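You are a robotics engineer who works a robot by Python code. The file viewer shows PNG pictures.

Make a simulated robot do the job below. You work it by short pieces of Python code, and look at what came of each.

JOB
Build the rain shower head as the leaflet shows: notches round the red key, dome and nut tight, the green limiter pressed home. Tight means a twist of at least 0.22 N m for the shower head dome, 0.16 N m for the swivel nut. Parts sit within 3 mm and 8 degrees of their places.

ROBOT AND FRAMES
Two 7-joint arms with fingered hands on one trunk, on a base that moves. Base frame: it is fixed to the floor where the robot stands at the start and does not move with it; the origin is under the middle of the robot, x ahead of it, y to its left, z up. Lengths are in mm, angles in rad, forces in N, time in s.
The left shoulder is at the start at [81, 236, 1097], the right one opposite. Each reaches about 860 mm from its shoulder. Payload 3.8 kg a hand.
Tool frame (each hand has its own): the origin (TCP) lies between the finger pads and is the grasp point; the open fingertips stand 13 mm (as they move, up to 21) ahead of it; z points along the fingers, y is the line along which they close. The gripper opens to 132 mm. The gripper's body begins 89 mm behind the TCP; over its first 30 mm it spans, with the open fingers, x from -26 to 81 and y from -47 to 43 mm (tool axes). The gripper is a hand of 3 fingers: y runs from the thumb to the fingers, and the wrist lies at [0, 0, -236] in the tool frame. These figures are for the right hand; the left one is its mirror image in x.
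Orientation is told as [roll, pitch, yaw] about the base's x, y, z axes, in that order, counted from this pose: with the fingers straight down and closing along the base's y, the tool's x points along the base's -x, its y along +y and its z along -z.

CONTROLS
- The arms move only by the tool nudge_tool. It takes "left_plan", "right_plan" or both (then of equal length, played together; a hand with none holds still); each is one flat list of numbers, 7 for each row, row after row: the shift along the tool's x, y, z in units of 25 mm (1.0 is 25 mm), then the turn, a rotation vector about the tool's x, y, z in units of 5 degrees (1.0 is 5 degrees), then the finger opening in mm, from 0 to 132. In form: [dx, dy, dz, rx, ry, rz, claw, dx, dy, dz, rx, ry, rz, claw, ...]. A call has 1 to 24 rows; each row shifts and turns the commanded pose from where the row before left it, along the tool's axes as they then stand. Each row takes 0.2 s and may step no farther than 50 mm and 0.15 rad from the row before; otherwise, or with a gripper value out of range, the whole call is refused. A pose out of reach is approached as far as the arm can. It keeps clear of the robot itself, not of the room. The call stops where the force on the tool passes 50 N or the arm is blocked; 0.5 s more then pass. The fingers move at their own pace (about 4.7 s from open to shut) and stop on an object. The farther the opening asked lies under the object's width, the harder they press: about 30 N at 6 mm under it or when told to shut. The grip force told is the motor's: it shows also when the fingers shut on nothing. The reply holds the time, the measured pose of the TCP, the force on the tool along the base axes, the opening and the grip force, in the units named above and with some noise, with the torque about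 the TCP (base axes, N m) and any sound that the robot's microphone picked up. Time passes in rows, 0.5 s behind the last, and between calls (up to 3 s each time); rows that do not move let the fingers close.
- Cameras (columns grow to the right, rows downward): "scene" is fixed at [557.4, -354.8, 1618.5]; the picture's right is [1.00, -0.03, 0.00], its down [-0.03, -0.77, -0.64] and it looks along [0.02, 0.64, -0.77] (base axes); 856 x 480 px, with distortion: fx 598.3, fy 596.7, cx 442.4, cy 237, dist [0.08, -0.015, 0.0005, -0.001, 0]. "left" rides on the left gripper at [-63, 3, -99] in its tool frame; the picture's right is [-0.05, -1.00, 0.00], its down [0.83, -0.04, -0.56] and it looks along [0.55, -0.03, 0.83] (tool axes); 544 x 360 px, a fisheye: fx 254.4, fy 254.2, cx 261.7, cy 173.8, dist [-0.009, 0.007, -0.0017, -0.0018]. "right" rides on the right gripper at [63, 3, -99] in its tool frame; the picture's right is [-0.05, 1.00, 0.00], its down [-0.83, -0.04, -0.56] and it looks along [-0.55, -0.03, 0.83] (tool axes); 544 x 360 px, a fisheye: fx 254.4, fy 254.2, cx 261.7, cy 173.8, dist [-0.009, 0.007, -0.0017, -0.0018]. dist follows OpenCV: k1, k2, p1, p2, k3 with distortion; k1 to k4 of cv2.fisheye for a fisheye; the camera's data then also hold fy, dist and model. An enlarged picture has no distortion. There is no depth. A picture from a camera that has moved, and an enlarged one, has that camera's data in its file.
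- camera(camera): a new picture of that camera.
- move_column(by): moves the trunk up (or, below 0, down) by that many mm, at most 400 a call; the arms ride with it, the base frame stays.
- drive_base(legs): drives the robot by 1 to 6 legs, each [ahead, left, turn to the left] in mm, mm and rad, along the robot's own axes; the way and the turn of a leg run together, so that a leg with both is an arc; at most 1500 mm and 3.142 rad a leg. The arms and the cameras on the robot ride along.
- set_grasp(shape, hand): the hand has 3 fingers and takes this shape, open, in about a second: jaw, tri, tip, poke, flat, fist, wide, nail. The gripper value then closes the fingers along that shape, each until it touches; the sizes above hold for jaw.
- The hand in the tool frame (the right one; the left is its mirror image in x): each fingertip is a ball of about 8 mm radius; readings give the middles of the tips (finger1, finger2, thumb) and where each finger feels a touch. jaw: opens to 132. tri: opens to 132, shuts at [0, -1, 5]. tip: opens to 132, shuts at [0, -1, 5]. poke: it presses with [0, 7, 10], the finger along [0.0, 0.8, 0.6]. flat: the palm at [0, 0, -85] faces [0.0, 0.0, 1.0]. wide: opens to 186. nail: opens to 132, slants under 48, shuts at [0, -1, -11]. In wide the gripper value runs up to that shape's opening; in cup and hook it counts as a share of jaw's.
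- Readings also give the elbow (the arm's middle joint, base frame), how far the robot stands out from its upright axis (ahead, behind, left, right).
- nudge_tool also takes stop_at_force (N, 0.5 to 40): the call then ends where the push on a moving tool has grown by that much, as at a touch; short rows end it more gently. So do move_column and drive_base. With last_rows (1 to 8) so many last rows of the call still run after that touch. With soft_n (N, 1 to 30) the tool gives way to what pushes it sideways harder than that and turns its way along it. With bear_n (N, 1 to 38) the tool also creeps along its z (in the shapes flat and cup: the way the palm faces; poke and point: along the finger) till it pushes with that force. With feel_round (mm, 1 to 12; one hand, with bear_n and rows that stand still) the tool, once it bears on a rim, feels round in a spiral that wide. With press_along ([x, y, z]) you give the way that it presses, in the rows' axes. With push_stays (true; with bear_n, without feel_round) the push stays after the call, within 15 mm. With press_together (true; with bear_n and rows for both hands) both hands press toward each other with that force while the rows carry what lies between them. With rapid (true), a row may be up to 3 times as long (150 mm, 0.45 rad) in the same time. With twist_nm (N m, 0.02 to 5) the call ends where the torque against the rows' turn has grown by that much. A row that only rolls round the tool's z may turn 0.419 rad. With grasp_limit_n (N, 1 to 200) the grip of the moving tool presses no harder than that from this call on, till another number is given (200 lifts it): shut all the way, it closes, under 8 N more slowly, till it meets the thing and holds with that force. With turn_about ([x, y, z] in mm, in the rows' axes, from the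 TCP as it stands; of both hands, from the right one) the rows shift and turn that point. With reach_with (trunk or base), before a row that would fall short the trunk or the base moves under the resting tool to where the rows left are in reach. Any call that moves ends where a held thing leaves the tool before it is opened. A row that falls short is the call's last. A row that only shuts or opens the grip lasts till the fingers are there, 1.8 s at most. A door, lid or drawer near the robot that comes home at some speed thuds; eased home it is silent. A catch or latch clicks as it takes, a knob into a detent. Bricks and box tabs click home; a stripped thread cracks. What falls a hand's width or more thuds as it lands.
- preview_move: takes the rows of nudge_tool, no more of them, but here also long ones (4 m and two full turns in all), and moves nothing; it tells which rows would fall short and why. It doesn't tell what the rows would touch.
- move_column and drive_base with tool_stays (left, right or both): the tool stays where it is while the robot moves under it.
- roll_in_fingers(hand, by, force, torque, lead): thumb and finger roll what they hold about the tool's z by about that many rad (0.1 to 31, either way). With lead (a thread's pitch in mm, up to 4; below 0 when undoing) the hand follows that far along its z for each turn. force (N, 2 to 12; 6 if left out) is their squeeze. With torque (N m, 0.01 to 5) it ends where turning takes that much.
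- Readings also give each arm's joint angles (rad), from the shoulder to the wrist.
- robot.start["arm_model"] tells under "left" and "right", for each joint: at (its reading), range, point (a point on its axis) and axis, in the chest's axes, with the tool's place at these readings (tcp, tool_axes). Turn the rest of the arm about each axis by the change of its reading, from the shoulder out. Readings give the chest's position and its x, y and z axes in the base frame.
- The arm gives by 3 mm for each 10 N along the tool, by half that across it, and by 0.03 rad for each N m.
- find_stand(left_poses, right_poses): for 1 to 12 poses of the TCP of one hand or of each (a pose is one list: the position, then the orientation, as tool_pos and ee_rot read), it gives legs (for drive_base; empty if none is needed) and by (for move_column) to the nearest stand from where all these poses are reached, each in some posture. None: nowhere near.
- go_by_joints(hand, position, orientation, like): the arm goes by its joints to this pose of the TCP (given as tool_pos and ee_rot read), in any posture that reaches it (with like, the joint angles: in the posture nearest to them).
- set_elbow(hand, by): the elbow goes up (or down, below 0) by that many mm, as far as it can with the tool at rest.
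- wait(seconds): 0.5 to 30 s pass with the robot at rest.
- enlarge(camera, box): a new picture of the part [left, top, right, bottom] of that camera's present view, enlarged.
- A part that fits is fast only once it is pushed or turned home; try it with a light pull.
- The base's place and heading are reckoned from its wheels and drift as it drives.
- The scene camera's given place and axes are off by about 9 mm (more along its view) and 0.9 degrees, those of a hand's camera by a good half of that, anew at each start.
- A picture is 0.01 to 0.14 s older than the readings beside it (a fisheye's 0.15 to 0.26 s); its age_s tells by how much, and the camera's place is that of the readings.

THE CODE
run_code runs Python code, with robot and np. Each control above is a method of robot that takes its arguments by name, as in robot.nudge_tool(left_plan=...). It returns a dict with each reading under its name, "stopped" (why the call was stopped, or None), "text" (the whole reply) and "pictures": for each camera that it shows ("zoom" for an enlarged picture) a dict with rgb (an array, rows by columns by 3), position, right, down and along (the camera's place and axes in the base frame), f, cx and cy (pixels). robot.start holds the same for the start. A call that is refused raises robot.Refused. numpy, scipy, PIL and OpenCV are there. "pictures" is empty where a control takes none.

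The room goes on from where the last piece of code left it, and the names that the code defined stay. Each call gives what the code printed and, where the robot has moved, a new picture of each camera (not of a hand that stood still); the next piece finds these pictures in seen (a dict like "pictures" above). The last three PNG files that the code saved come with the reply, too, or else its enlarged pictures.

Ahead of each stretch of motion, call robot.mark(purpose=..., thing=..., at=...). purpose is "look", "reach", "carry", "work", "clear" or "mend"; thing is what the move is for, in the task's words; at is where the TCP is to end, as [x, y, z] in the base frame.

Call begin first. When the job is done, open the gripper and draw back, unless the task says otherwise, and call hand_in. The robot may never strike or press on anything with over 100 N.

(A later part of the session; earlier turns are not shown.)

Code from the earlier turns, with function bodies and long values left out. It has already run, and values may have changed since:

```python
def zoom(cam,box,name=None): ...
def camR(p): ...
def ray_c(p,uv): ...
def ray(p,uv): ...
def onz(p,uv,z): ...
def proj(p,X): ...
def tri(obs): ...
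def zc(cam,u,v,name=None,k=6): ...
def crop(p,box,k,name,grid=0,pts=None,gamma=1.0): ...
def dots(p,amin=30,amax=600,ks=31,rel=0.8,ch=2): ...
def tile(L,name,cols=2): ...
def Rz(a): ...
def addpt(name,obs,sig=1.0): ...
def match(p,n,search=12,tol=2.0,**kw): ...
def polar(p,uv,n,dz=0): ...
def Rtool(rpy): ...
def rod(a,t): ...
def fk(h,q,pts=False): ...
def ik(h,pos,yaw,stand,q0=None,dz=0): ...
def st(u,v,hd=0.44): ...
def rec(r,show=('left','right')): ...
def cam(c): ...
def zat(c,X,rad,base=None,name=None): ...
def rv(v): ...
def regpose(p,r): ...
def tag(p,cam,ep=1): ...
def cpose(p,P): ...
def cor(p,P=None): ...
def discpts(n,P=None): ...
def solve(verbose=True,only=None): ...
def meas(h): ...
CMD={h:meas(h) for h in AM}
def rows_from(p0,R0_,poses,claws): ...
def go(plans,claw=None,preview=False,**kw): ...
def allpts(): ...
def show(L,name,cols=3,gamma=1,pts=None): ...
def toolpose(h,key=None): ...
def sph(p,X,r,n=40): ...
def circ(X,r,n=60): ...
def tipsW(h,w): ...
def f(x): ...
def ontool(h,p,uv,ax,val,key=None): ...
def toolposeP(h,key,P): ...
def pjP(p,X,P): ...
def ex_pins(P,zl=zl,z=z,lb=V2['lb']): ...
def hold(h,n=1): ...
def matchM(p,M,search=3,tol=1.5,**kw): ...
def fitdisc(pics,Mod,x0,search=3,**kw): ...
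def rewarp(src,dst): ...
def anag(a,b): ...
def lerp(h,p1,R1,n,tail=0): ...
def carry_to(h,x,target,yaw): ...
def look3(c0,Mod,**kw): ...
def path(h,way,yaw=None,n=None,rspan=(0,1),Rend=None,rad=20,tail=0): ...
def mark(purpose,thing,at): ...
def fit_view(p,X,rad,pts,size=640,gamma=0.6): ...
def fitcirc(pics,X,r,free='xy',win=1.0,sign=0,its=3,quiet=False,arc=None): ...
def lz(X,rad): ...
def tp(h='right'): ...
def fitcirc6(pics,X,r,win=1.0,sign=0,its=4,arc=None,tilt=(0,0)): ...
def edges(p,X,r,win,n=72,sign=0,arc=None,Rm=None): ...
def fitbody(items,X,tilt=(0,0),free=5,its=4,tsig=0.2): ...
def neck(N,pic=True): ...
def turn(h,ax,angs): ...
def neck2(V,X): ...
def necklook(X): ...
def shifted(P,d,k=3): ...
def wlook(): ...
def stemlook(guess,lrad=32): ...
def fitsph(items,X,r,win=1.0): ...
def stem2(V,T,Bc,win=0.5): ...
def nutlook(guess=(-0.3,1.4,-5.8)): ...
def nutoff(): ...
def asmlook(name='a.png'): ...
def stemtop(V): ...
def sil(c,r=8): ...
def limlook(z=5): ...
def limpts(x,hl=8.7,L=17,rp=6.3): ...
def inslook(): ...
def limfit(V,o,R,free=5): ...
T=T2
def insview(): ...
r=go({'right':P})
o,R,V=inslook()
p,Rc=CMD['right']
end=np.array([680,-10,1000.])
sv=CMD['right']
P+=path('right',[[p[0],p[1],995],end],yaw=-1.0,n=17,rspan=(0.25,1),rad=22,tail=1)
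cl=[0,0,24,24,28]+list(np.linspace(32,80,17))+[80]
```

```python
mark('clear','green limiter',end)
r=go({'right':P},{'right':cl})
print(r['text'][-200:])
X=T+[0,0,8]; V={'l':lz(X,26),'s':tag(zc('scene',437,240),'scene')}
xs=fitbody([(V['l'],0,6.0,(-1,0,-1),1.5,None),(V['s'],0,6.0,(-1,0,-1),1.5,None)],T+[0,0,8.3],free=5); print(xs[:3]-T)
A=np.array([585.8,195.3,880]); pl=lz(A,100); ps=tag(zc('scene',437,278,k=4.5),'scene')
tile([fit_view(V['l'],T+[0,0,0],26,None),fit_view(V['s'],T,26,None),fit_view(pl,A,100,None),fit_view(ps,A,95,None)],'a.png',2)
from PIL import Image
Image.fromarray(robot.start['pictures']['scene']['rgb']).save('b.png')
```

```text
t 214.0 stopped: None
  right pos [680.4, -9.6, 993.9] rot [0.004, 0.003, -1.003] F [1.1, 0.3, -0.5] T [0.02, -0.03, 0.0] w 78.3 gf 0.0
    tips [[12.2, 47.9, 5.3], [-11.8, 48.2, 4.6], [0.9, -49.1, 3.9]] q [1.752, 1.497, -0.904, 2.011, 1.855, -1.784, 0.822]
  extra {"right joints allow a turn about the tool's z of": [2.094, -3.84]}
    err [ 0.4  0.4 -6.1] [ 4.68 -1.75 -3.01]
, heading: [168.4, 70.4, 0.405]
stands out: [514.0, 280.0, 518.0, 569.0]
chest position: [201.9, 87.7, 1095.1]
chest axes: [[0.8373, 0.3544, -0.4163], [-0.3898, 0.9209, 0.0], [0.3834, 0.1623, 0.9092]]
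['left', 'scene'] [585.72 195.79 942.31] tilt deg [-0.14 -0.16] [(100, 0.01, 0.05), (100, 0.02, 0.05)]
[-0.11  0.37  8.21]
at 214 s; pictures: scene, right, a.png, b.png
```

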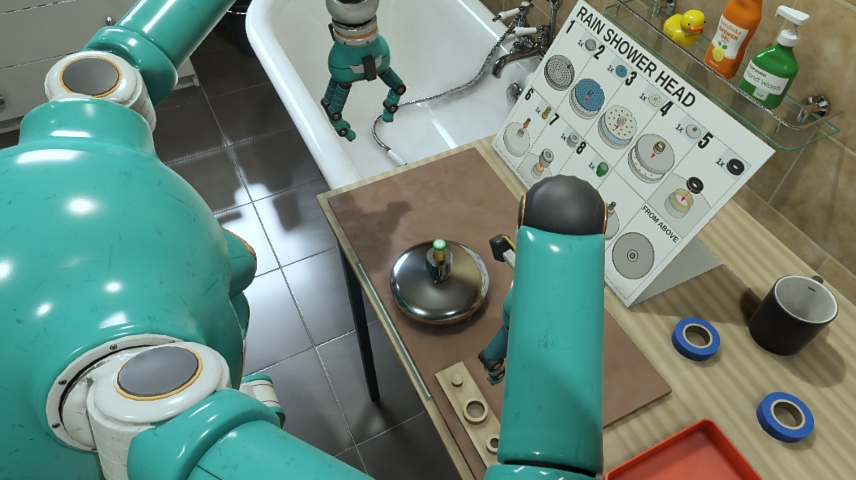

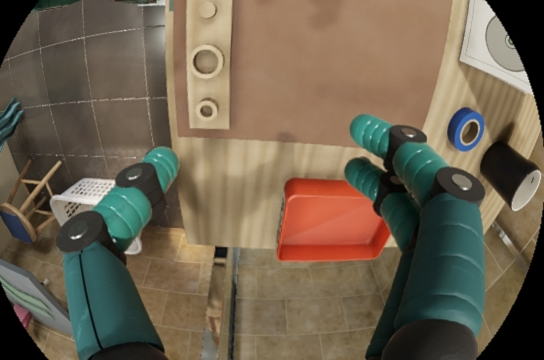

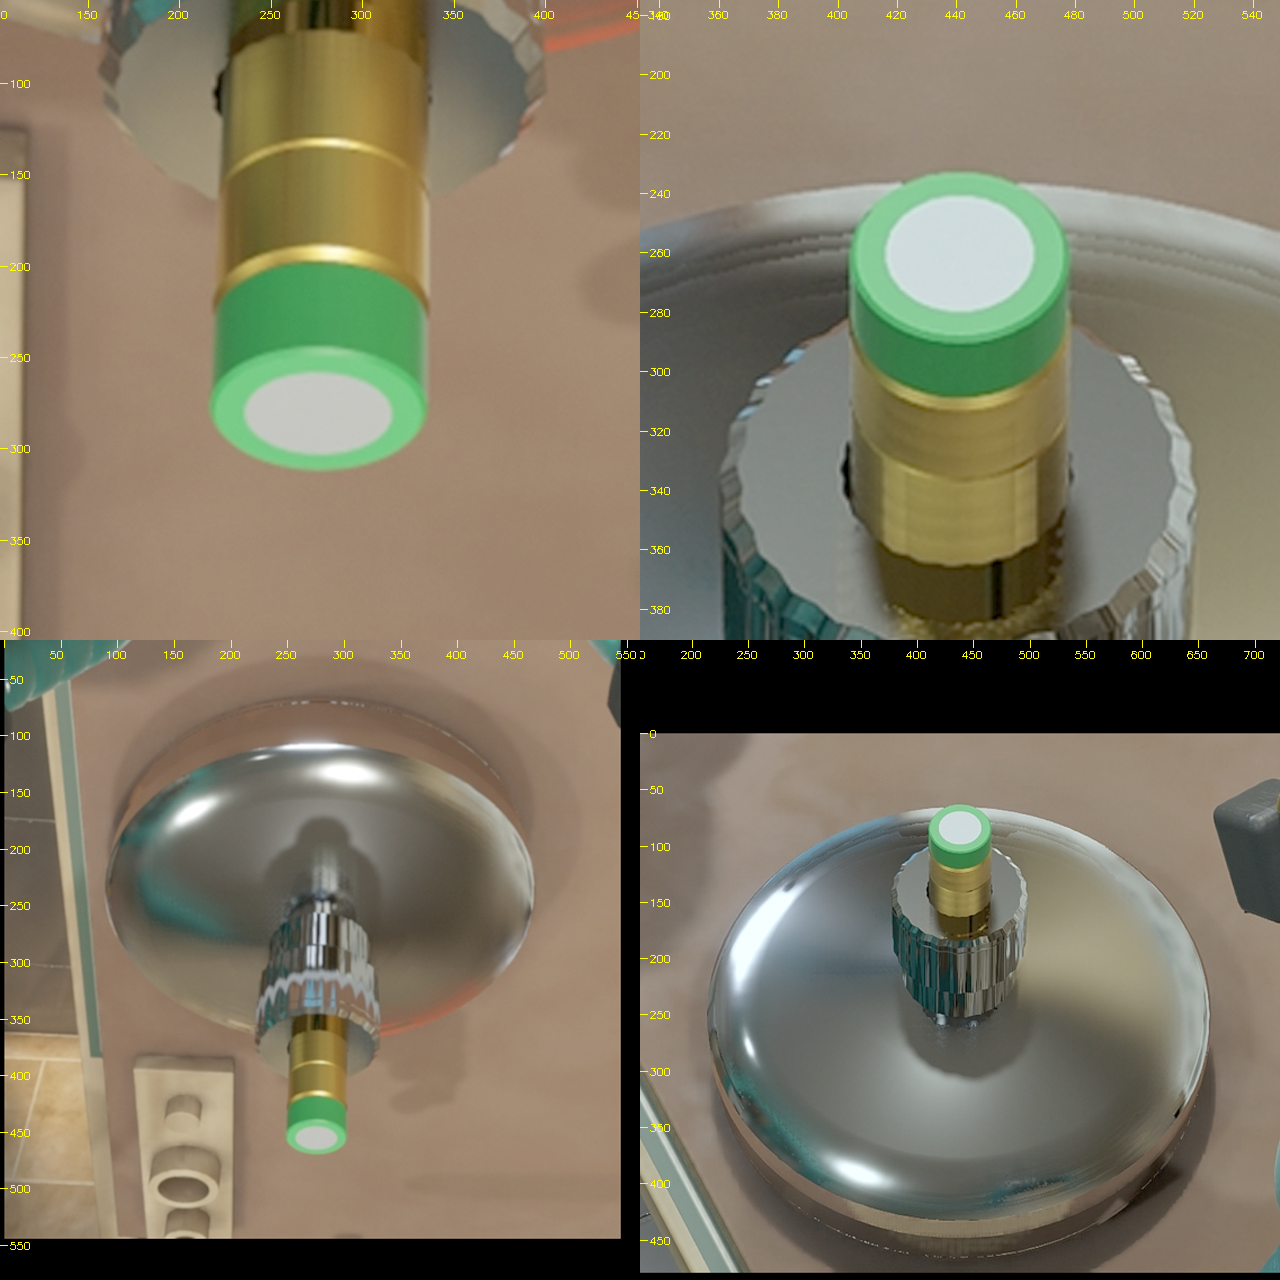

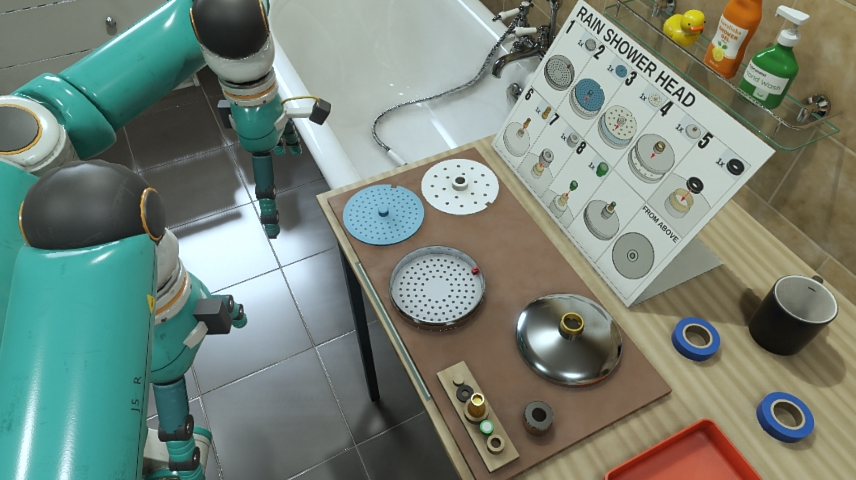

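Request:
hand_in()

```text
Handed in.
```

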